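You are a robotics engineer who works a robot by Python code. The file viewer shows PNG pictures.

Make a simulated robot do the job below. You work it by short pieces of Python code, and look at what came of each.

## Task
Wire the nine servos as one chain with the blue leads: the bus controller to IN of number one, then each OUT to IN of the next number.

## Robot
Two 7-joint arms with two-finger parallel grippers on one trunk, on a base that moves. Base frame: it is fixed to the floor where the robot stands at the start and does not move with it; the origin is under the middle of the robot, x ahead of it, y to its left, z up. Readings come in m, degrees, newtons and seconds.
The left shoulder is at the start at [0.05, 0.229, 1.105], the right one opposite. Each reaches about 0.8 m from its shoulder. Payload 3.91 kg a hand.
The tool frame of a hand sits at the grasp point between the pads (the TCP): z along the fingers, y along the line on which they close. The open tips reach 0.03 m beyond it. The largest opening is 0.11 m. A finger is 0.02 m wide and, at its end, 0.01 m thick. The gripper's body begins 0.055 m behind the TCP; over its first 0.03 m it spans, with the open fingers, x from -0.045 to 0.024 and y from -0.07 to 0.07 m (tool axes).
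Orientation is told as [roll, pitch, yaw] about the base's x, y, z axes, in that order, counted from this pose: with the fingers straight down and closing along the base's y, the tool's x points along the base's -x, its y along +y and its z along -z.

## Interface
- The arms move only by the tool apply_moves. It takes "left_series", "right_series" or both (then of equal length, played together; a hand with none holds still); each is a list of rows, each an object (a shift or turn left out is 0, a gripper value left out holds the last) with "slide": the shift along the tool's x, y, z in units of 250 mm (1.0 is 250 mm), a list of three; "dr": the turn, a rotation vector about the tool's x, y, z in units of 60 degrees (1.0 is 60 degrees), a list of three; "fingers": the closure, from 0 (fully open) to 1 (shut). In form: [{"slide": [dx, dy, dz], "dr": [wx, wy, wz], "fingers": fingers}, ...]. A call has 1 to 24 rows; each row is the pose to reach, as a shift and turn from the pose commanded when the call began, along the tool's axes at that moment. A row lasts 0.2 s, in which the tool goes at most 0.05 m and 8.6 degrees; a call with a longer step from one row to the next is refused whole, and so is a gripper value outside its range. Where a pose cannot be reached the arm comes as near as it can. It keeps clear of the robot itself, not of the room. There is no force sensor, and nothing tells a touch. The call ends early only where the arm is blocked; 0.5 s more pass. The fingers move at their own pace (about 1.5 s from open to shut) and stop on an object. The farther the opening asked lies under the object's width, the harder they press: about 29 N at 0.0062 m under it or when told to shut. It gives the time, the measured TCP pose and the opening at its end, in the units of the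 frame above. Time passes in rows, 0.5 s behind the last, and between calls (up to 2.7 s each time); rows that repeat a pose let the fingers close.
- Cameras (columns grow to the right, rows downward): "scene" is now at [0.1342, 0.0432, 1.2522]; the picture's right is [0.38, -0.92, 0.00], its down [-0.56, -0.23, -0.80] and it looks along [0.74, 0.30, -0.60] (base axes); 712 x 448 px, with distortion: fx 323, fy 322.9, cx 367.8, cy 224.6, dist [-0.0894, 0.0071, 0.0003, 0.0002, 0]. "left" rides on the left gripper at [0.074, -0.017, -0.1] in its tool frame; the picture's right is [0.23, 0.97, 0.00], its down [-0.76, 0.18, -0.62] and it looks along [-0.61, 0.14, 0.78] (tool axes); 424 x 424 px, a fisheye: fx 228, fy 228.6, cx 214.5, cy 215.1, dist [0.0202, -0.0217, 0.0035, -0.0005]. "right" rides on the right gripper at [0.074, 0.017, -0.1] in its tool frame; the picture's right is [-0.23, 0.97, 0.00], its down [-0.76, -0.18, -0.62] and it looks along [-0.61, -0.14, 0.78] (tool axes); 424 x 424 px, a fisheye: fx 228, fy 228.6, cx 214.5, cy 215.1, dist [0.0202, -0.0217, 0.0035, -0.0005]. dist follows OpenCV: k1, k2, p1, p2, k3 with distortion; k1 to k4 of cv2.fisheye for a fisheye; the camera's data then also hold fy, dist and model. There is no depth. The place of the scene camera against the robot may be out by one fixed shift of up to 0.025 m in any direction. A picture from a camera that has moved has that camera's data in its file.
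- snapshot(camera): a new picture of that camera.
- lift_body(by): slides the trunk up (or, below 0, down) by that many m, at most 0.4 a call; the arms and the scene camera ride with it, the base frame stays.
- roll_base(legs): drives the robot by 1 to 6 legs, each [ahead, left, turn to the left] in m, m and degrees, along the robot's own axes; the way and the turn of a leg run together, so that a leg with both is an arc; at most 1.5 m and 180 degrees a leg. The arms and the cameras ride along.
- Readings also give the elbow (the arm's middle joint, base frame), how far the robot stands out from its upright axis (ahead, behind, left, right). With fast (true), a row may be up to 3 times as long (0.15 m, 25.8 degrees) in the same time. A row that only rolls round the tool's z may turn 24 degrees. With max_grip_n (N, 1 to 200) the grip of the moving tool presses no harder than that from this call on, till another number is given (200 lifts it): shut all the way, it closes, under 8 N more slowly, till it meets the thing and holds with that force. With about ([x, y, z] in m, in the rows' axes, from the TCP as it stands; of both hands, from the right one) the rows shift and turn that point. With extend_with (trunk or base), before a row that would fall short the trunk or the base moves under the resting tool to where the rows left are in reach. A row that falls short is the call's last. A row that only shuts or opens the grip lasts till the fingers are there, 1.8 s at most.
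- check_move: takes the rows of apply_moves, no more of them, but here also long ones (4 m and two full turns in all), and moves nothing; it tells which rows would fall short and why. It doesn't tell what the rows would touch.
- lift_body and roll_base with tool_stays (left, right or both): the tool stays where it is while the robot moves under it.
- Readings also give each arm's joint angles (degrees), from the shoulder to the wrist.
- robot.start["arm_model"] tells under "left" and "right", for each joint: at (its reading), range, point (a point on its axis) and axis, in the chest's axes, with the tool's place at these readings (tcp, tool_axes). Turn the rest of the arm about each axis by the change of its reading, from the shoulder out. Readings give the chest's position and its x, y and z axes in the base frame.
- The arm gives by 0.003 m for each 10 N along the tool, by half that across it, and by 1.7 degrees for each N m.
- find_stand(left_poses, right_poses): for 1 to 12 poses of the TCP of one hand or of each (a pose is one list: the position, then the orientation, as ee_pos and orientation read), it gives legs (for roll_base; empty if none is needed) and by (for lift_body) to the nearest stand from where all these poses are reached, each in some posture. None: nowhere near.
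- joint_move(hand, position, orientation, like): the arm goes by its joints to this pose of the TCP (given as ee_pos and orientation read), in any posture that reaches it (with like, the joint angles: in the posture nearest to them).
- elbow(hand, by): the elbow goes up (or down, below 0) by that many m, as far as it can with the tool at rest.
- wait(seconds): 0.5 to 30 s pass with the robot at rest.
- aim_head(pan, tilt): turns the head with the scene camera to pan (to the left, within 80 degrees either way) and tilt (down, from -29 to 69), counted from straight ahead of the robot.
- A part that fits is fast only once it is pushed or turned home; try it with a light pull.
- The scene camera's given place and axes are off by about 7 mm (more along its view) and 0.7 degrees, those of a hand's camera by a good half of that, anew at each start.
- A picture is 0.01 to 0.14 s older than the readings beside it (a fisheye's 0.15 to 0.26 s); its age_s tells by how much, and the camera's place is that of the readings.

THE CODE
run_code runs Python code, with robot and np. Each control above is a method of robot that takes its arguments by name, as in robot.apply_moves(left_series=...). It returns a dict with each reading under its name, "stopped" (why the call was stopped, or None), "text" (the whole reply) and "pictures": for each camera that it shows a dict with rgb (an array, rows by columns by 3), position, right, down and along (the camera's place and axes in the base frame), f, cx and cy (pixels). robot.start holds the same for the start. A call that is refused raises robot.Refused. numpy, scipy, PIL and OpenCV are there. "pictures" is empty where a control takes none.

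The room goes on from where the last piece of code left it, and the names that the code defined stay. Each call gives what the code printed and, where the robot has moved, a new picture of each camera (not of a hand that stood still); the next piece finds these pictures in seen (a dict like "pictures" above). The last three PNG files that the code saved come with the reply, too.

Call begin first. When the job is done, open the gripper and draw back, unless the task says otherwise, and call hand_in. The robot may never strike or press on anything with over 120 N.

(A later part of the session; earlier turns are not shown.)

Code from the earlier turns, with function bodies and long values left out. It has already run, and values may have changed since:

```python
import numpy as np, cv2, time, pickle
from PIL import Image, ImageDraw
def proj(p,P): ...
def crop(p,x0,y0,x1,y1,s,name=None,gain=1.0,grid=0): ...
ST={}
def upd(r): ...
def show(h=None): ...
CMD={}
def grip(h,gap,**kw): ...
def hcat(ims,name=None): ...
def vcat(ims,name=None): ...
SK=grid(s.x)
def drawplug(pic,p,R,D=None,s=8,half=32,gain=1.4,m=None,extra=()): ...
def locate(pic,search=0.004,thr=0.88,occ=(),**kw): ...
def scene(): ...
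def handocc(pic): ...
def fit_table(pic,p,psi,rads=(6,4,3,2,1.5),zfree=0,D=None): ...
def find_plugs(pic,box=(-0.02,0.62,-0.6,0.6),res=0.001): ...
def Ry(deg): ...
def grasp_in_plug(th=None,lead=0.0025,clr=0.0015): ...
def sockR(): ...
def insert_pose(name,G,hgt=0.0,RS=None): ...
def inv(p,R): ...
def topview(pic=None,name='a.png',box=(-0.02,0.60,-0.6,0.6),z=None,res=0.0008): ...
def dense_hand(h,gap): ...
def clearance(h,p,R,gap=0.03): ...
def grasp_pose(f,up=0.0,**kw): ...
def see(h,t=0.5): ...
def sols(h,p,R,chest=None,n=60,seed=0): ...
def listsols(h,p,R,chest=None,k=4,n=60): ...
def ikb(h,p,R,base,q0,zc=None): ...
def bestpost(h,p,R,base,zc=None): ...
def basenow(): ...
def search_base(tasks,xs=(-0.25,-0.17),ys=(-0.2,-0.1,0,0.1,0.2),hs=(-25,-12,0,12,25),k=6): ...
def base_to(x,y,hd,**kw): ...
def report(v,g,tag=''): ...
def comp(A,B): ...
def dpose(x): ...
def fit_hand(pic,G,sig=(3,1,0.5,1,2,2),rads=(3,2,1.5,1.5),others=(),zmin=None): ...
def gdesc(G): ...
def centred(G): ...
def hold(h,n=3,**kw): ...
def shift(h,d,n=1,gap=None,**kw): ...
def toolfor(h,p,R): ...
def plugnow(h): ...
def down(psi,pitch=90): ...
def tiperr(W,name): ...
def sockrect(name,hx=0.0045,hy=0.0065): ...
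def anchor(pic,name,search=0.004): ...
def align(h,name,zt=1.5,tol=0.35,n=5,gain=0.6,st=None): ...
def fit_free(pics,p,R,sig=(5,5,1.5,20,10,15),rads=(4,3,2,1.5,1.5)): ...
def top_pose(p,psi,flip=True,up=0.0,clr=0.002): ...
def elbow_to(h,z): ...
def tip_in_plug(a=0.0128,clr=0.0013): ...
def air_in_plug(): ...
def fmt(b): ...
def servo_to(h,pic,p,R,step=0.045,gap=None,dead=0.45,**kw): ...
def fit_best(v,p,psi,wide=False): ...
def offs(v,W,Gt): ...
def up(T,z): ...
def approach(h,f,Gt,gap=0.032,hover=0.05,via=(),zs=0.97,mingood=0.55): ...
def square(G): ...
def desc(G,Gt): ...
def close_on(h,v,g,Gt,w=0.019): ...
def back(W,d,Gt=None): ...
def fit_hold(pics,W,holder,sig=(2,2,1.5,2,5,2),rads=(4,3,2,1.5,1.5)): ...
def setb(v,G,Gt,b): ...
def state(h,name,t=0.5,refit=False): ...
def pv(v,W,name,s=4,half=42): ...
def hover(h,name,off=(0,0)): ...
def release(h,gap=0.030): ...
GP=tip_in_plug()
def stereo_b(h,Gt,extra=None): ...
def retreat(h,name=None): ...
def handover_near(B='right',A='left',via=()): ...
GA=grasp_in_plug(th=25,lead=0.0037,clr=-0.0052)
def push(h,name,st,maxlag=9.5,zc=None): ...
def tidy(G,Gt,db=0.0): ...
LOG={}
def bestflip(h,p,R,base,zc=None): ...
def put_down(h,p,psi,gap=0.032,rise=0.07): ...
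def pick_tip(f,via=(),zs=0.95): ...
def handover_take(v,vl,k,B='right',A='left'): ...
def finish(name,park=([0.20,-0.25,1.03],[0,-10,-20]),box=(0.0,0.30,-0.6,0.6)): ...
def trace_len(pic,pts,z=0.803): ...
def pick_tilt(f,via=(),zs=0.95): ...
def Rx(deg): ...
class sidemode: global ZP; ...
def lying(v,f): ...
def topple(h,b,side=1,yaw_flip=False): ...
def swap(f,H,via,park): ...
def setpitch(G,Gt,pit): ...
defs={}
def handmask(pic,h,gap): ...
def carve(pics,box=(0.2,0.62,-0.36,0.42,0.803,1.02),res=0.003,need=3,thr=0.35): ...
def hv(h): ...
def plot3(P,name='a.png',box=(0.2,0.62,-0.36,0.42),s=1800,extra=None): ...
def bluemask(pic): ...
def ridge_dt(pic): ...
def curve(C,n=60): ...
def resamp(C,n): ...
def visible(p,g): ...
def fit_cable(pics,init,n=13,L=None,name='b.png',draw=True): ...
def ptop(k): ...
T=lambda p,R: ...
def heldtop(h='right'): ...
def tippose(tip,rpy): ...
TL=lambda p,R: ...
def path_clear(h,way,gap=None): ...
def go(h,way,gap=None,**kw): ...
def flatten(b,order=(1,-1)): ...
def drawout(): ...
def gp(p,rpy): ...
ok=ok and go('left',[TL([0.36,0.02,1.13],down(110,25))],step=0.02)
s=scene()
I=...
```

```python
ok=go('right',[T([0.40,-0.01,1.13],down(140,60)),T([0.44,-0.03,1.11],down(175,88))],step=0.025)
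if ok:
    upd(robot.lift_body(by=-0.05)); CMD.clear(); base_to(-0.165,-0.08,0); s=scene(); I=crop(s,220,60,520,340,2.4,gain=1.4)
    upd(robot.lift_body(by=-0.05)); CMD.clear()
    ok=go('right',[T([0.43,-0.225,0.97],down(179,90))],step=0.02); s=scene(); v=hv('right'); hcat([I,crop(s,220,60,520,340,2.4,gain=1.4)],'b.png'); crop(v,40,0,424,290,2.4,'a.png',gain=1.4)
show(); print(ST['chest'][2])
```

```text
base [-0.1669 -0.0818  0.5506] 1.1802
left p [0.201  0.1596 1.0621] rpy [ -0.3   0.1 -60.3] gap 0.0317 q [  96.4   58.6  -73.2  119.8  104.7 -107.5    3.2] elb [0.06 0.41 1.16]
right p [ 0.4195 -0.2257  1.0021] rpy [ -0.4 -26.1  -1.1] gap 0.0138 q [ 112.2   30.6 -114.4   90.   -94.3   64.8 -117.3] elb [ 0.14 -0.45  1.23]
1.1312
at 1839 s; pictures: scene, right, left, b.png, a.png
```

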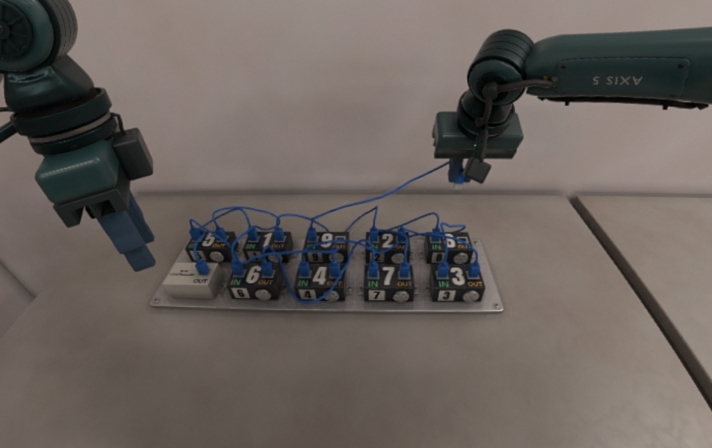

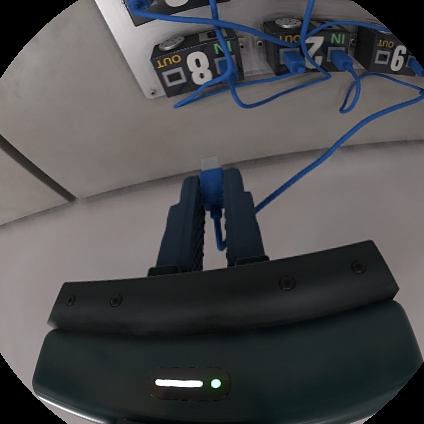

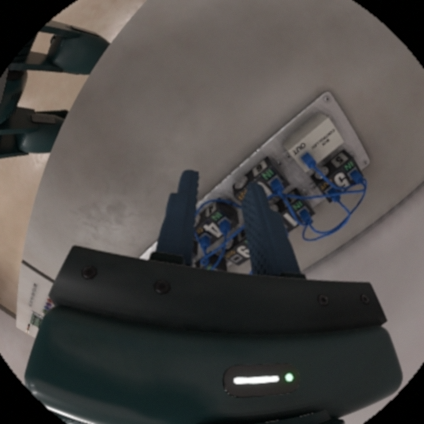

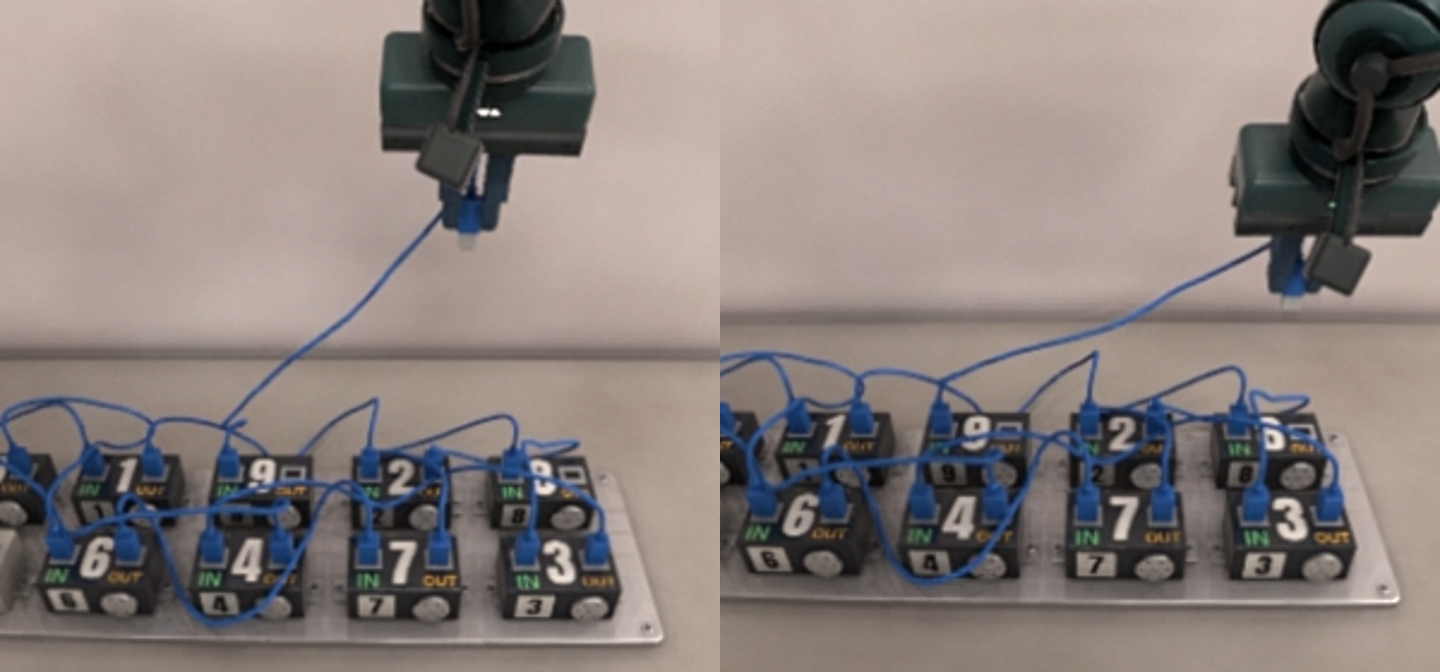

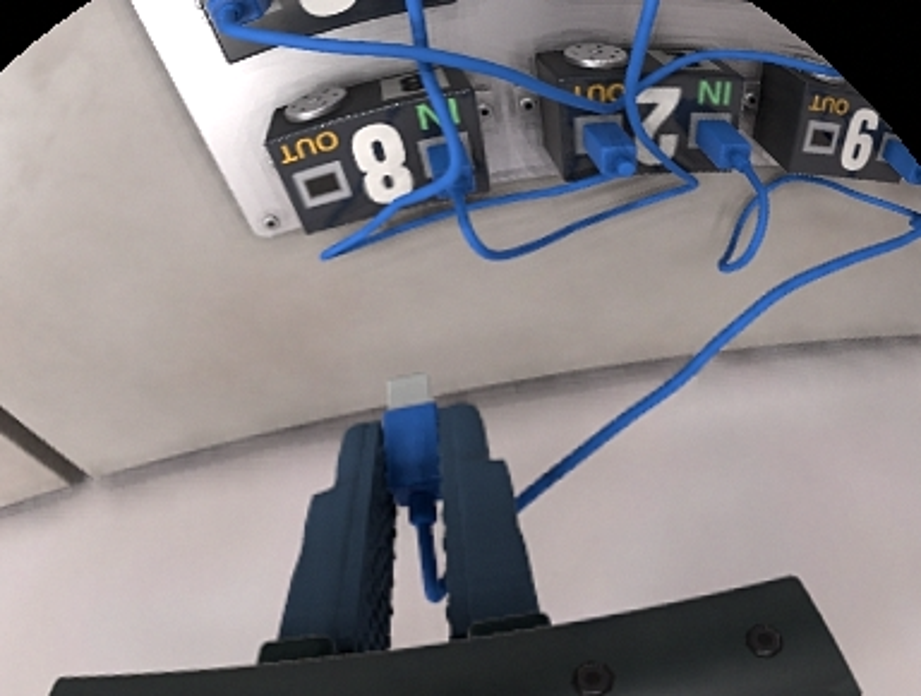

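```python
ok=go('right',[T([0.412,-0.25,0.925],sockR()),T([0.41,-0.256,0.885],sockR()),T(SK['8o']+[-0.004,-0.002,0.03],sockR())],step=0.012)
print(ok); st=hover('right','8o'); v,W,e=st; s=scene()
vcat([hcat([pv(v,W,'8o').resize((672,672),Image.BICUBIC),crop(v,90,50,370,290,2.8,gain=1.4)]),crop(s,220,150,520,320,3,gain=1.4)],'a.png')
```

```text
True
  loc 5 tip [ 0.22  0.35 12.2 ] [ 0.08  0.04 -0.18] gap 0.0138  slip -0.01 good 0.72
  loc 4 tip [-0.1  -1.01  2.75] [ 0.08  0.04 -0.23] gap 0.0138  slip 0.07 good 0.68
  loc 3 tip [-0.12  0.23  1.88] [ 0.08  0.07 -0.22] gap 0.0138
at 1847 s; pictures: scene, right, a.png
```

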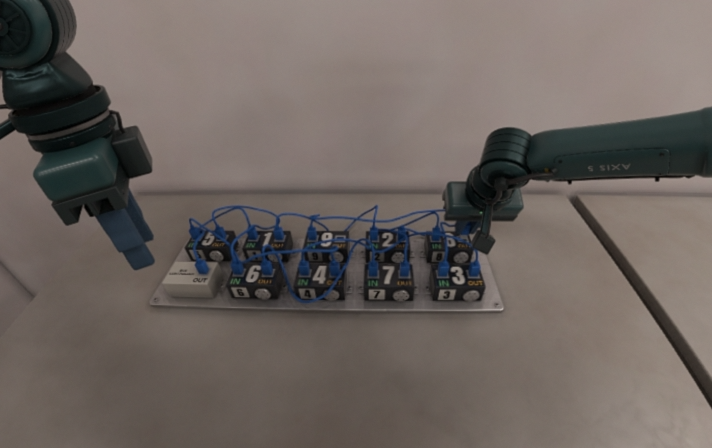

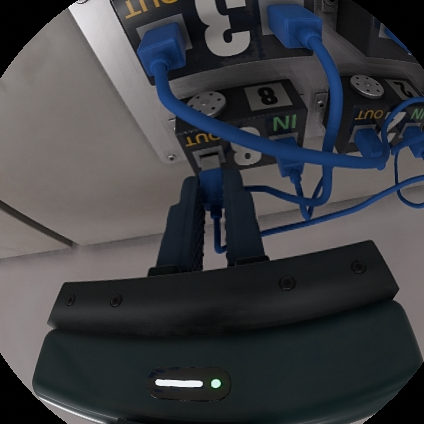

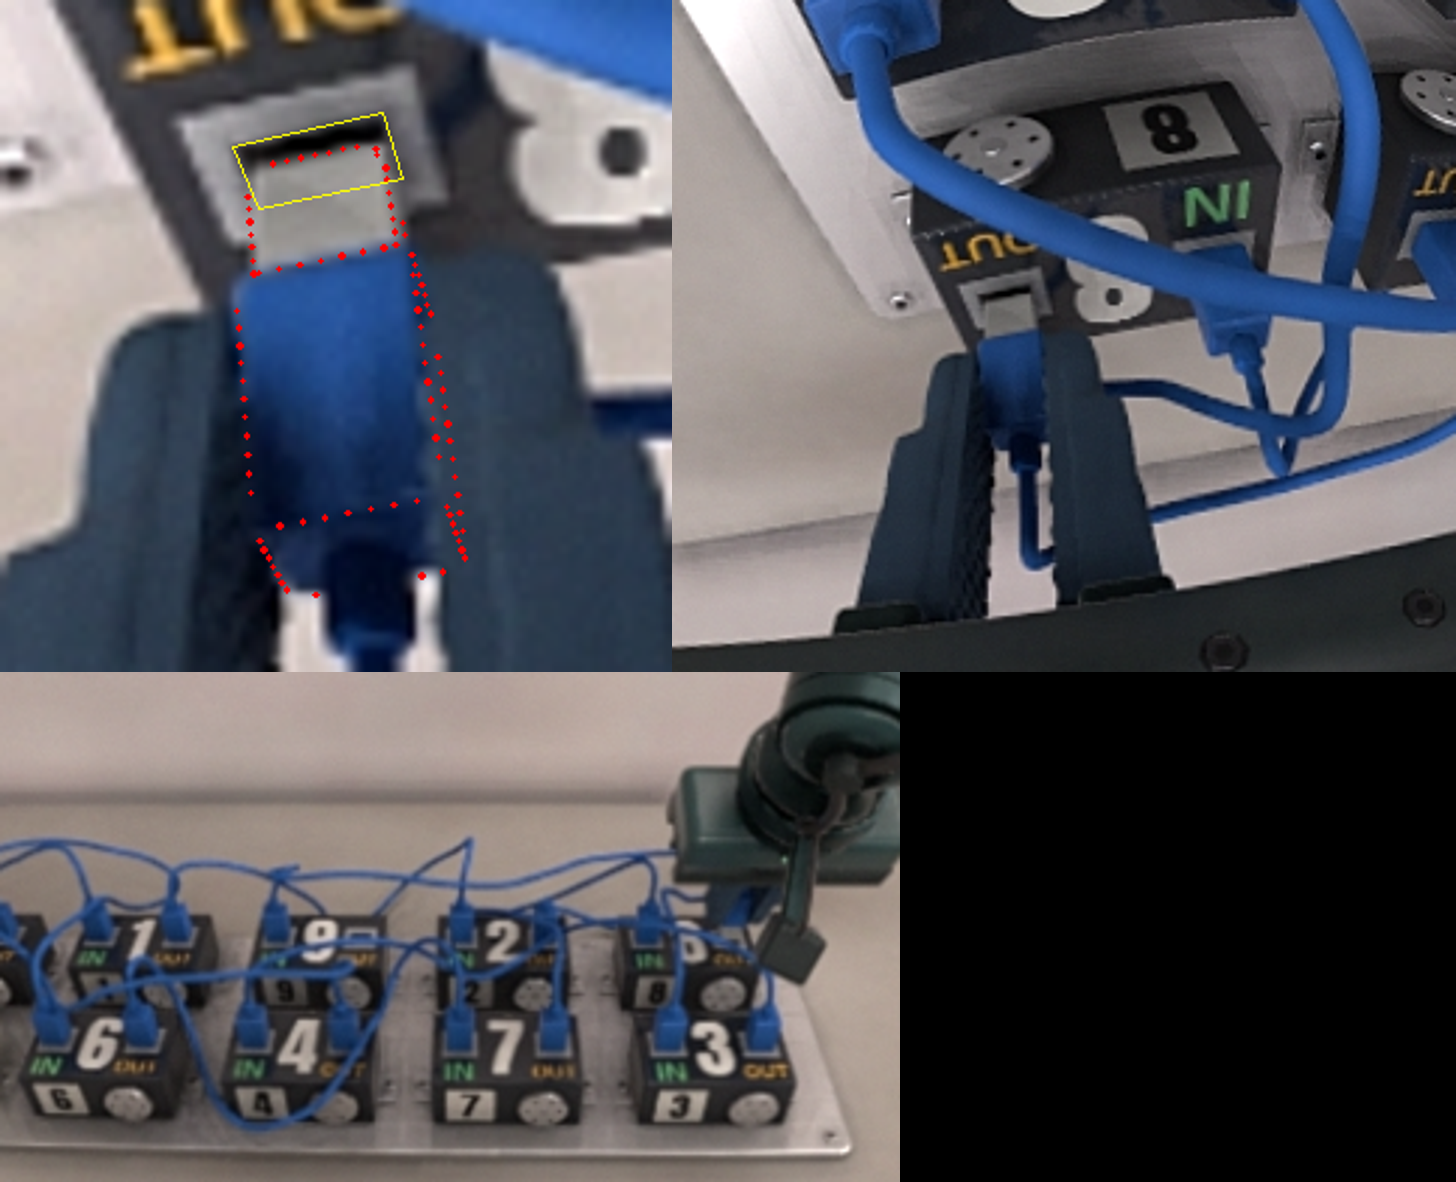

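```python
ok=push('right','8o',st); print(ok); v=see('right'); crop(v,90,50,370,290,3,'b.png',gain=1.6)
```

```text
loc 3 tip [ 0.09  0.13 -1.74] [0.06 0.14 0.22] gap 0.0138  slip 0.05 good 0.66
  loc 3 tip [ 0.16 -0.12 -3.91] [0.04 0.17 0.26] gap 0.0138  slip 0.04 good 0.67
  loc 3 tip [ 0.08 -0.15 -7.1 ] [0.06 0.05 0.21] gap 0.0138  slip 0.04 good 0.75
  loc 3 tip [ 0.08 -0.1  -7.97] [ 0.01 -0.06  0.22] gap 0.0138  slip -0.01 good 0.70
  loc 4 tip [  0.07  -0.1  -10.91] [ 0.06 -0.05  0.2 ] gap 0.0138  slip -0.01 good 0.54
  loc 3 tip [ -0.04  -0.08 -12.48] [ 0.02 -0.1   0.23] gap 0.0138  slip 0.40 good 0.47
  loc 3 tip [  0.1   -0.12 -12.67] [-0.1  -0.44  0.16] gap 0.0138  slip 0.32 good 0.53
lag 8.9 depth -12.99 home True
  loc 4 tip [ -0.03  -0.14 -12.58] [-0.11  0.52  0.17] gap 0.0138  slip 0.43 good 0.47
holds under a light pull True
True
at 1858 s; pictures: scene, right, a.png, b.png
```

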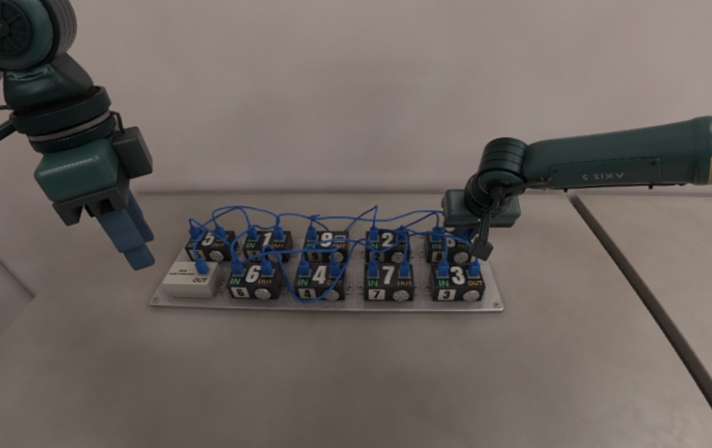

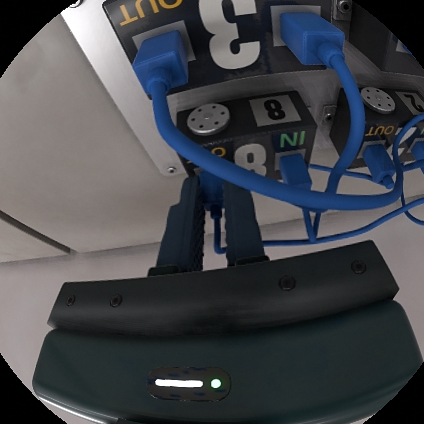

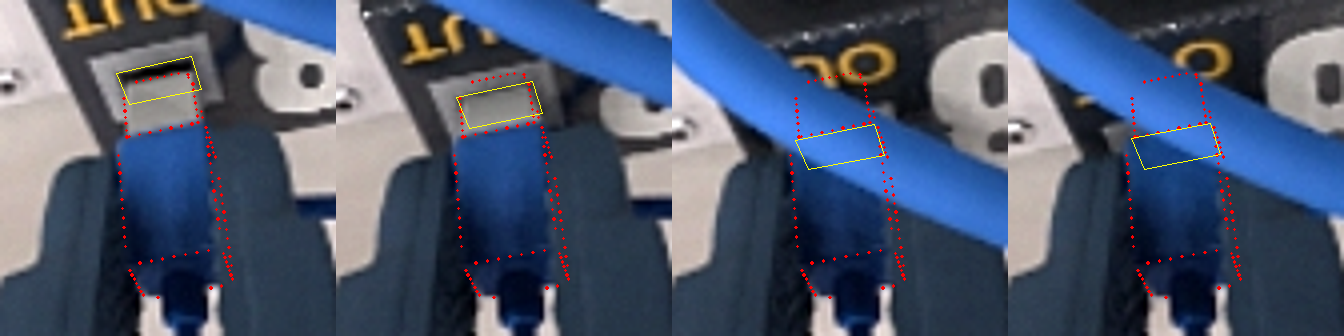

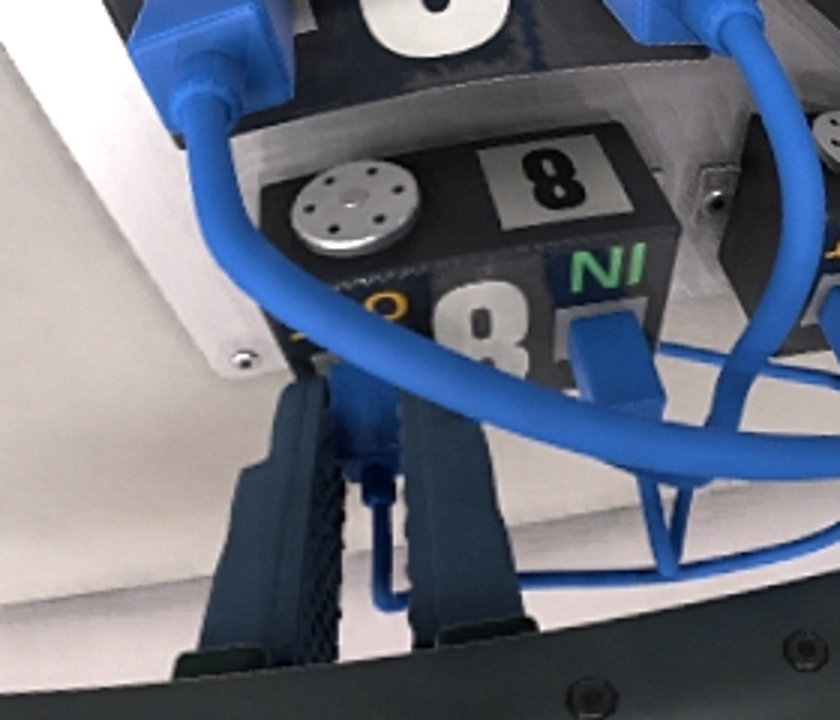

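```python
v1,v2=drawout(); FV=[v1]
for p,r in (([0.36,-0.22,0.985],[0,-15,0]),([0.36,-0.10,0.985],[0,-15,0]),([0.36,0.0,0.985],[0,-15,0]),([0.44,-0.14,1.0],[0,15,0])):
    if go('right',[(p,r)],gap=0.10,step=0.03): FV.append(see('right'))
print([v['loc'] for v in FV])
vcat([hcat([crop(v,30,0,400,250,2.2,gain=1.5) for v in FV[1:3]]),hcat([crop(v,30,0,400,250,2.2,gain=1.5) for v in FV[3:5]])],'a.png'); show(); print(LOG)
```

```text
NOT REACHED 0 right hand would fall short: row 1 (row 1: joint 4 at its end (1 is at the shoulder); short by 0.022 m and 4.0 degrees; no clear posture reaches the last pose from here; it does with the base 0.1 m ahead and 0.0 to the left; it does with the tool turned by [25.0, -15.0, -6.0] degrees about the base axes; with extend_with the robot looks for a place from which the rows are in reach)
[5, 16, 21, 20]
left p [0.2009 0.1596 1.0606] rpy [ -0.2   0.2 -60.2] gap 0.0317 q [  96.3   58.6  -73.3  119.8  104.5 -107.4    3.1] elb [0.06 0.4  1.16]
right p [0.3588 0.0005 0.9868] rpy [ -0.2 -15.    0.1] gap 0.1005 q [ 107.1   -3.8 -107.8   68.7  -81.4   74.3 -108.7] elb [ 0.18 -0.27  1.22]
{'1o': {'depth': -13.04, 'pull': True}, '3i': {'depth': -13.12, 'pull': True}, '2o': {'depth': -13.03, 'pull': True}, '4i': {'depth': -13.16, 'pull': True}, '3o': {'depth': -13.35, 'pull': True}, '4o': {'depth': -13.57, 'pull': True}, '5i': {'depth': -13.07, 'pull': True}, '6i': {'depth': -12.85, 'pull': True}, '5o': {'depth': -12.97, 'pull': True}, '6o': {'depth': -13.14, 'pull': True}, '7i': {'depth': -13.14, 'pull': True}, '7o': {'depth': -13.26, 'pull': True}, '8i': {'depth': -13.2, 'pull': True}, '9i': {'depth': -12.76, 'pull': True}, '8o': {'depth': -12.99, 'pull': True}}
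at 1869 s; pictures: scene, right, a.png
```

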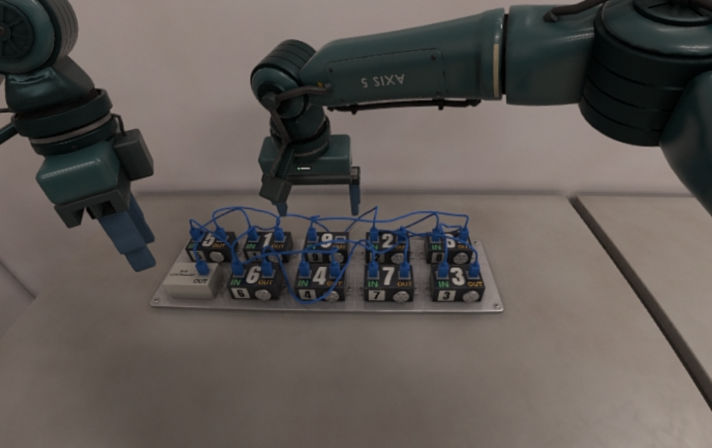

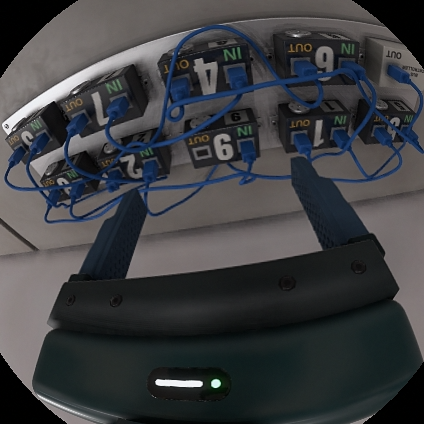

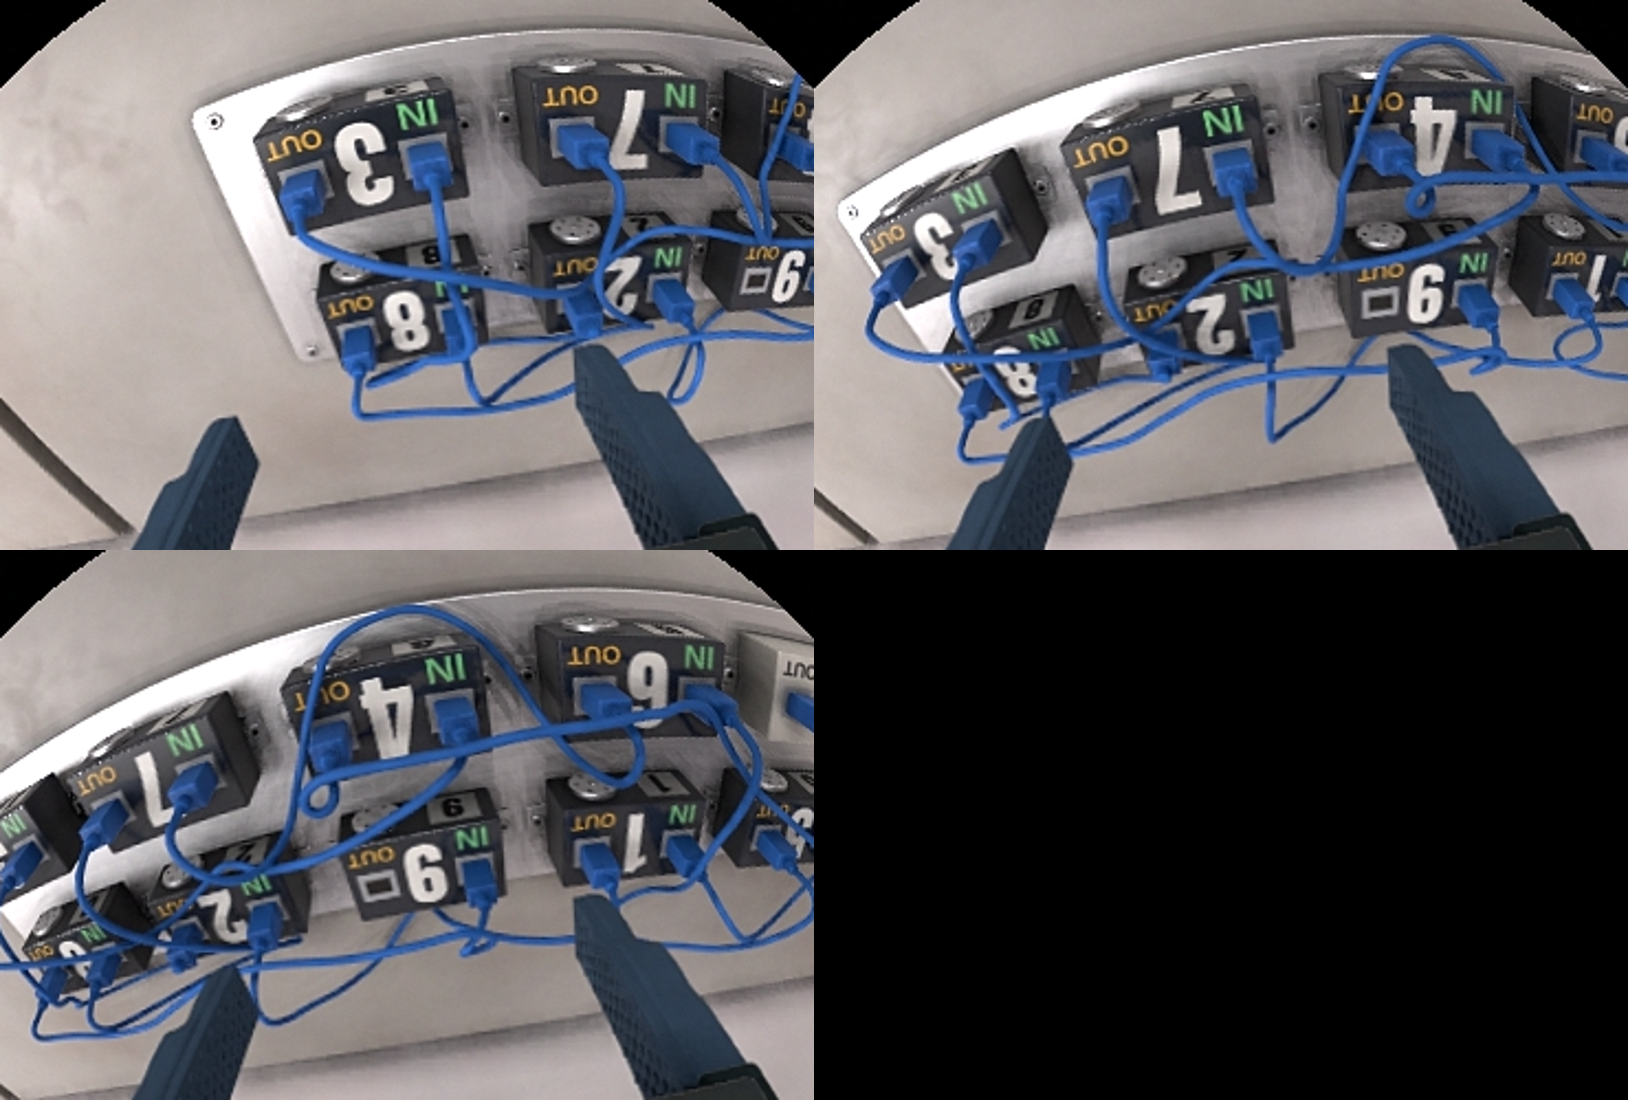

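```python
BV=[]
for p,r in (([0.38,-0.16,1.0],[0,0,-90]),([0.43,-0.16,0.975],[0,0,-150]),([0.43,-0.17,0.965],[0,0,-200])):
    if go('right',[(p,r)],gap=0.10,step=0.03): BV.append(see('right'))
print([v['loc'] for v in BV])
def around(v,P,half=45,s=6):
    c=proj(v,P); x0=int(np.clip(c[0]-half,0,424-2*half)); y0=int(np.clip(c[1]-half,0,424-2*half)); return crop(v,x0,y0,x0+2*half,y0+2*half,s,gain=1.5)
vcat([hcat([around(v,SK['2o']+[0.005,0,0.015]) for v in BV]),hcat([crop(v,30,0,400,250,1.45,gain=1.5) for v in BV])],'a.png'); show()
```

```text
[6, 7, 5]
left p [0.2009 0.1597 1.0606] rpy [ -0.2   0.2 -60.2] gap 0.0317 q [  96.3   58.7  -73.3  119.8  104.4 -107.3    3.1] elb [0.06 0.4  1.16]
right p [ 0.4296 -0.1693  0.9658] rpy [  0.3   0.3 159.8] gap 0.1005 q [ 108.2    7.8 -125.5   54.5  -55.8   76.1   57.3] elb [ 0.19 -0.33  1.21]
at 1877 s; pictures: scene, right, a.png
```

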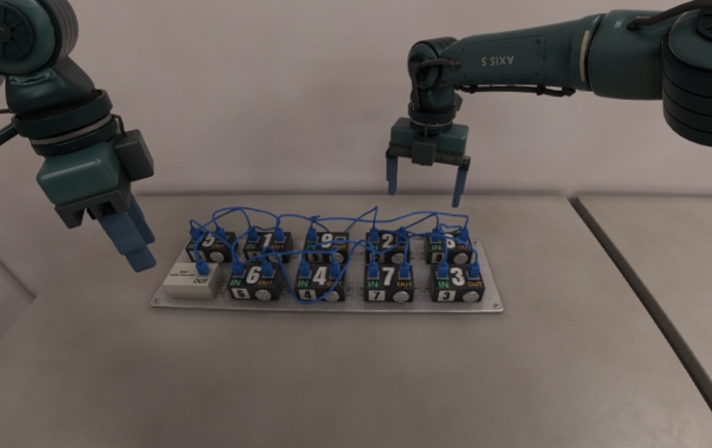

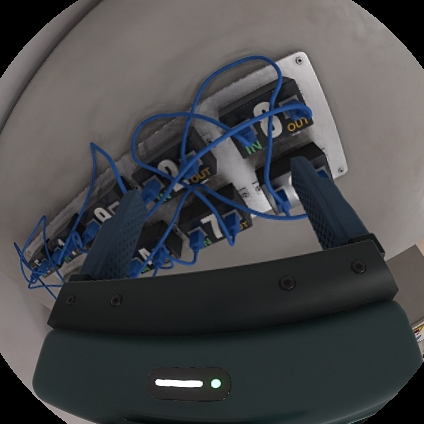

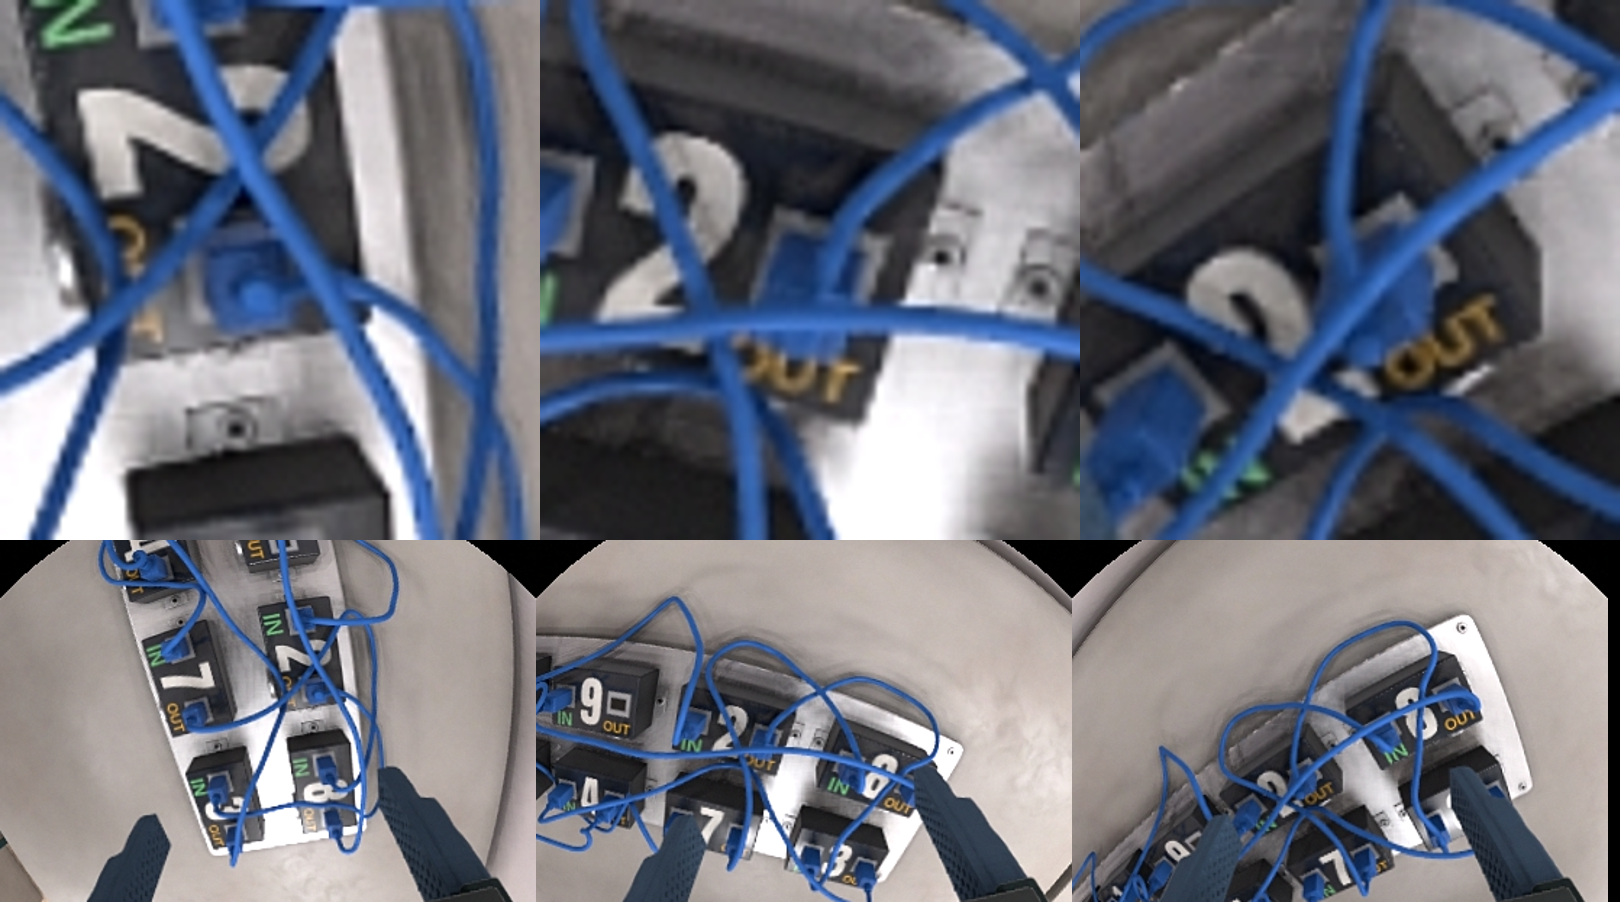

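```python
print(defs['fit_hand'][1])
go('right',[([0.40,-0.18,1.02],[0,0,-100]),([0.30,-0.18,1.02],[0,-15,0])],step=0.04)
for p,r in (([0.33,-0.22,0.975],[0,-25,0]),([0.33,-0.11,0.975],[0,-25,0])):
    if go('right',[(p,r)],gap=0.10,step=0.03): FV.append(see('right'))
go('right',[([0.28,-0.20,1.03],[0,-15,0])]); go('left',[([0.16,0.22,1.06],[0,0,-60])]); base_to(-0.18,0.2,0)
for p,r in (([0.33,0.02,0.975],[0,-25,0]),([0.33,0.13,0.975],[0,-25,0]),([0.33,0.24,0.975],[0,-25,0]),([0.37,0.22,0.985],[0,-12,0]),([0.37,0.12,0.985],[0,-12,0])):
    if go('right',[(p,r)],gap=0.10,step=0.03): FV.append(see('right'))
go('right',[([0.20,-0.05,1.05],[0,-10,-10])])
print([v['loc'] for v in FV])
vcat([hcat([crop(v,30,0,400,250,2.2,gain=1.5) for v in FV[-4:-2]]),hcat([crop(v,30,0,400,250,2.2,gain=1.5) for v in FV[-2:]])],'a.png'); show()
```

```text
(pic, p, R, D, rad, occ=(), zmin=None)
base [-0.1813  0.1981  0.5451] 1.1303
[5, 16, 21, 20, 13, 20, 22, 21, 10, 10, 14]
left p [0.1433 0.4972 1.0595] rpy [ -0.1   0.2 -60.2] gap 0.0317 q [  95.3   73.2  -70.1  126.5  106.9 -108.9   -4.4] elb [-0.03  0.72  1.14]
right p [ 0.1994 -0.0513  1.0533] rpy [ -0.2 -10.1  -9.8] gap 0.1005 q [ 121.7   63.9 -103.2  125.4  -79.5   91.5 -109.3] elb [ 0.01 -0.3   1.21]
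at 1901 s; pictures: scene, right, left, a.png
```

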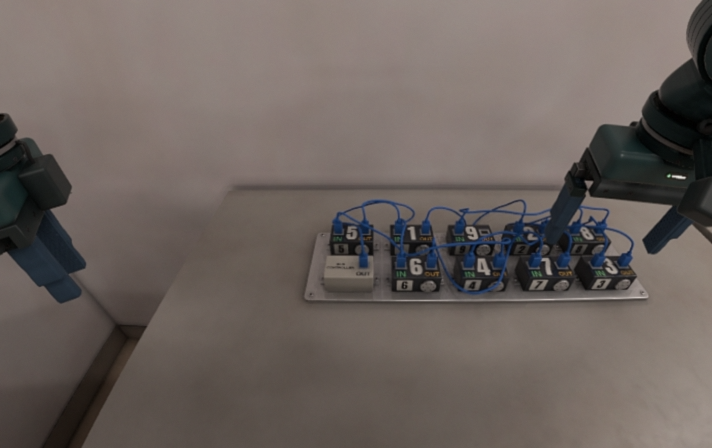

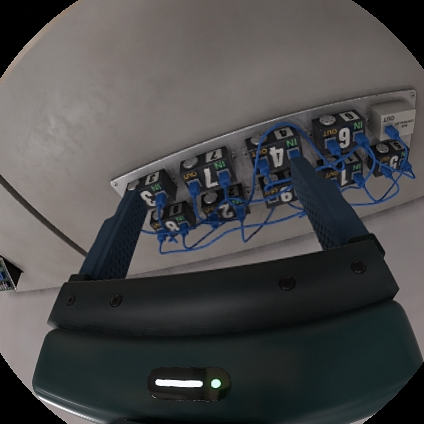

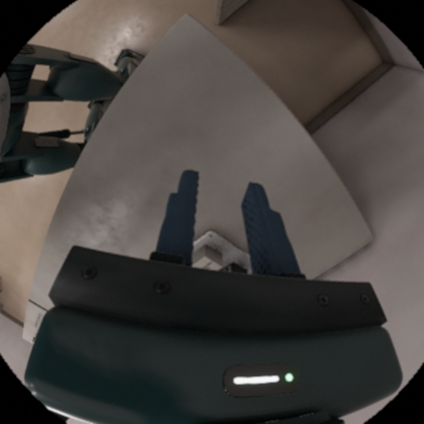

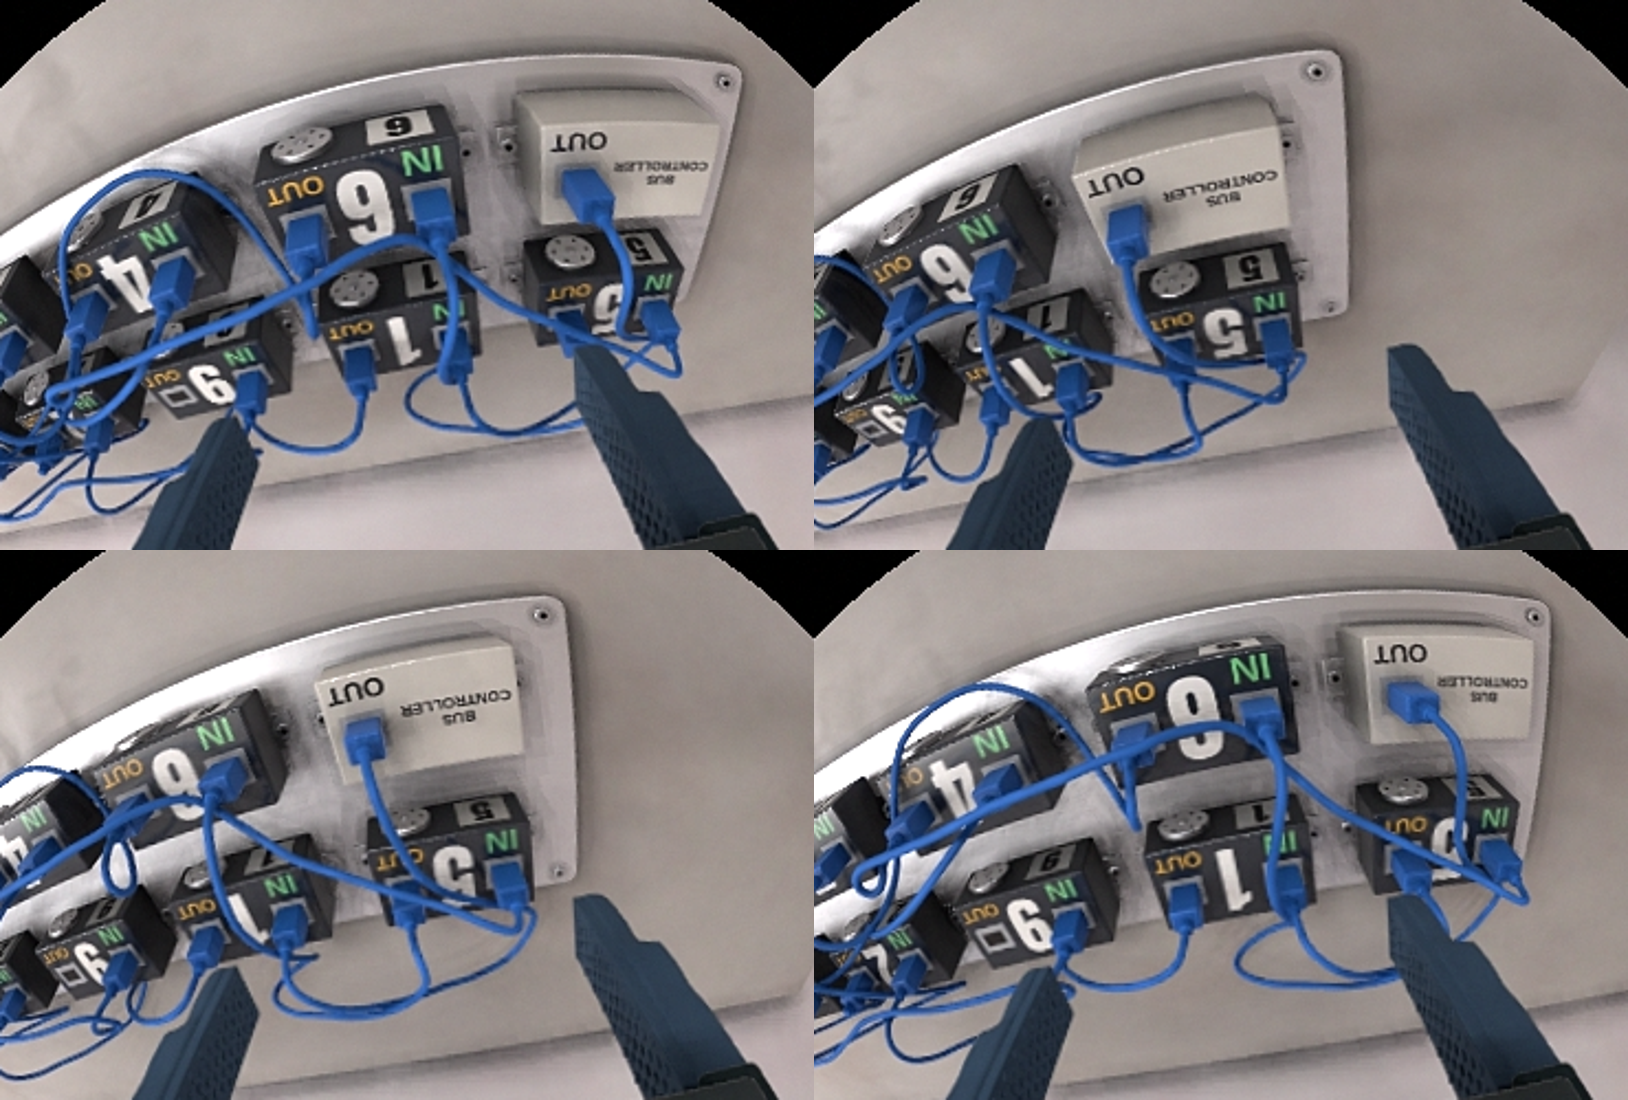

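```python
from PIL import Image, ImageDraw
keys=['0o','1i','1o','2i','2o','3i','3o','4i','4o','5i','5o','6i','6o','7i','7o','8i','8o','9i']
print(sockR())
for i,v in enumerate(FV): print(i,v['cam'],np.round(v['position'],3),np.round(v['along'],2),v['rms'])
tiles=[]
for k in keys:
    p=SK[k]
    sc=[]
    for i,v in enumerate(FV):
        d=p-np.array(v['position']); dist=np.linalg.norm(d)
        ca=d@np.array(v['along'])/dist
        ax=abs(d[0])/dist
        sc.append((np.sqrt(1-ax*ax)/dist*(1 if ca>0.75 else 0.3 if ca>0.6 else 0.01),i))
    sc.sort(reverse=True)
    i=sc[0][1]
    I=drawplug(FV[i],p,sockR(),s=4,half=32)
    if not isinstance(I,Image.Image): I=Image.fromarray(np.array(I))
    ImageDraw.Draw(I).text((4,4),f'{k} v{i}',fill=(255,255,0))
    tiles.append(I)
w,h=tiles[0].size
M=Image.new('RGB',(w*6,h*3))
for j,t in enumerate(tiles): M.paste(t,((j%6)*w,(j//6)*h))
M.save('final_seat.png')
```

```text
[[ 0.     -0.0187 -0.9998]
 [ 0.     -0.9998  0.0187]
 [-1.     -0.     -0.    ]]
0 right [ 0.285 -0.231  0.967] [ 0.88 -0.15 -0.44] 0.06050394982089675
1 right [ 0.262 -0.202  1.059] [ 0.79 -0.15 -0.59] 0.05819800961787716
2 right [ 0.262 -0.082  1.06 ] [ 0.79 -0.14 -0.59] 0.08305732488816393
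3 right [0.262 0.019 1.061] [ 0.79 -0.14 -0.59] 0.06730893708483156
4 right [ 0.222 -0.2    1.034] [ 0.88 -0.15 -0.45] 0.07533509995693337
5 right [ 0.22  -0.091  1.031] [ 0.88 -0.15 -0.44] 0.06767655896138397
6 right [0.221 0.039 1.032] [ 0.88 -0.14 -0.45] 0.0635936605855986
7 right [0.22  0.147 1.03 ] [ 0.88 -0.13 -0.45] 0.05681922954789893
8 right [0.224 0.261 1.032] [ 0.88 -0.14 -0.45] 0.046254653997855506
9 right [0.276 0.237 1.065] [ 0.76 -0.14 -0.64] 0.062147506408354675
10 right [0.277 0.138 1.063] [ 0.76 -0.14 -0.64] 0.07532462958214445
at 1901 s; pictures: final_seat.png
```

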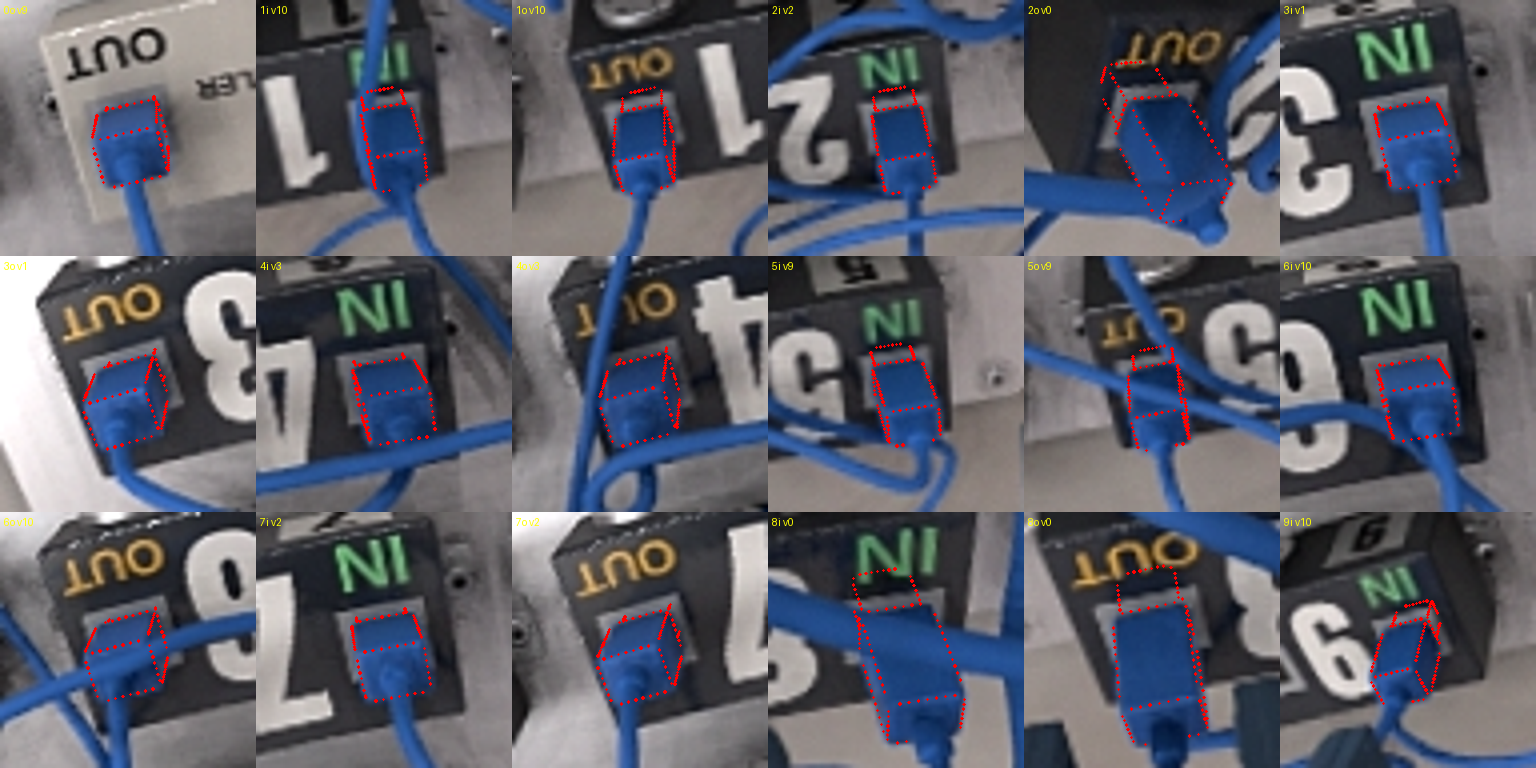

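```python
grip('left',0.11); grip('right',0.11)
base_to(-0.28,0.15,0)
r=robot.aim_head(pan=-10,tilt=35)
r=robot.wait(seconds=2)
print(r['text'][:1500])
```

```text
base [-0.2793  0.1499  0.5506] 1.1301
time: 1907.8
left_ee_pos: [0.4146, 0.8589, 1.0602]
left_orientation: [-0.1, -0.1, -45.9]
left_finger_gap: 0.11
left_joint angles: [95.3, 73.2, -70.1, 126.5, 106.9, -108.9, -4.4]
left_elbow: [0.1891, 1.0286, 1.1458]
right_ee_pos: [0.6043, 0.3397, 1.0523]
right_orientation: [-0.2, -10.2, 4.5]
right_finger_gap: 0.1099
right_joint angles: [121.8, 63.9, -103.2, 125.4, -79.5, 91.5, -109.3]
right_elbow: [0.479, 0.0501, 1.2082]
trunk travel left (down, up): [-0.351, 0.152]
robot x, y, heading: [0.1728, 0.4868, 14.9]
stands out: [0.415, 0.295, 0.586, 0.563]
chest position: [0.1731, 0.4884, 1.1301]
chest axes: [[0.9666, 0.2563, 0.0], [-0.2563, 0.9666, 0.0], [0.0, 0.0, 1.0]]
head pan, tilt: [-9.9, 34.9]
at 1908 s; pictures: scene, right, left
```

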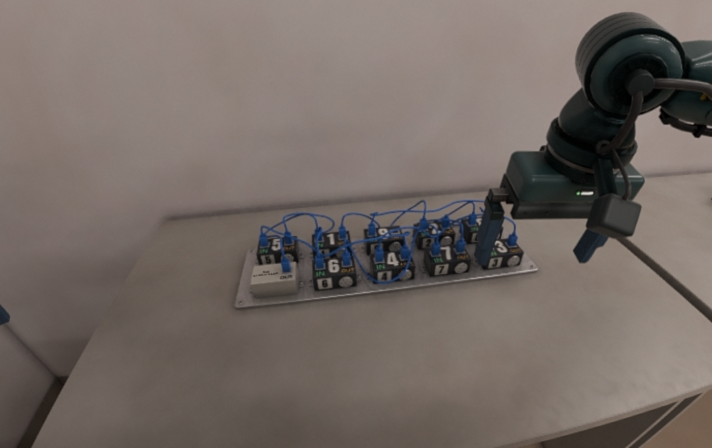

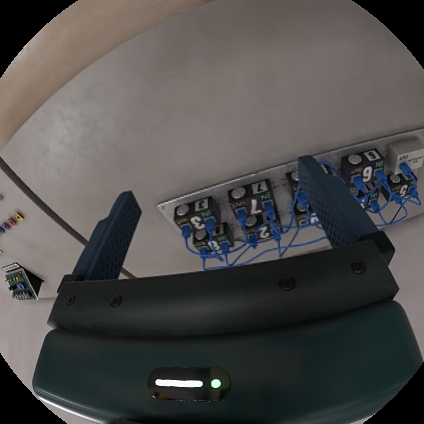

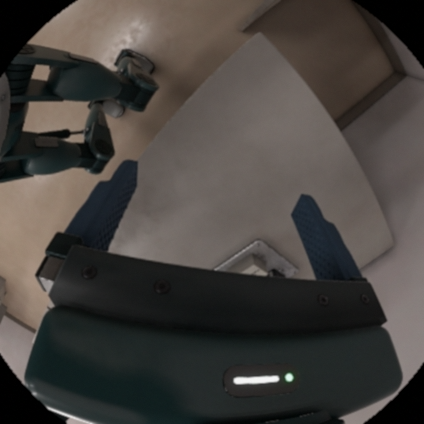

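Request:
hand_in()

```text
Handed in.
```

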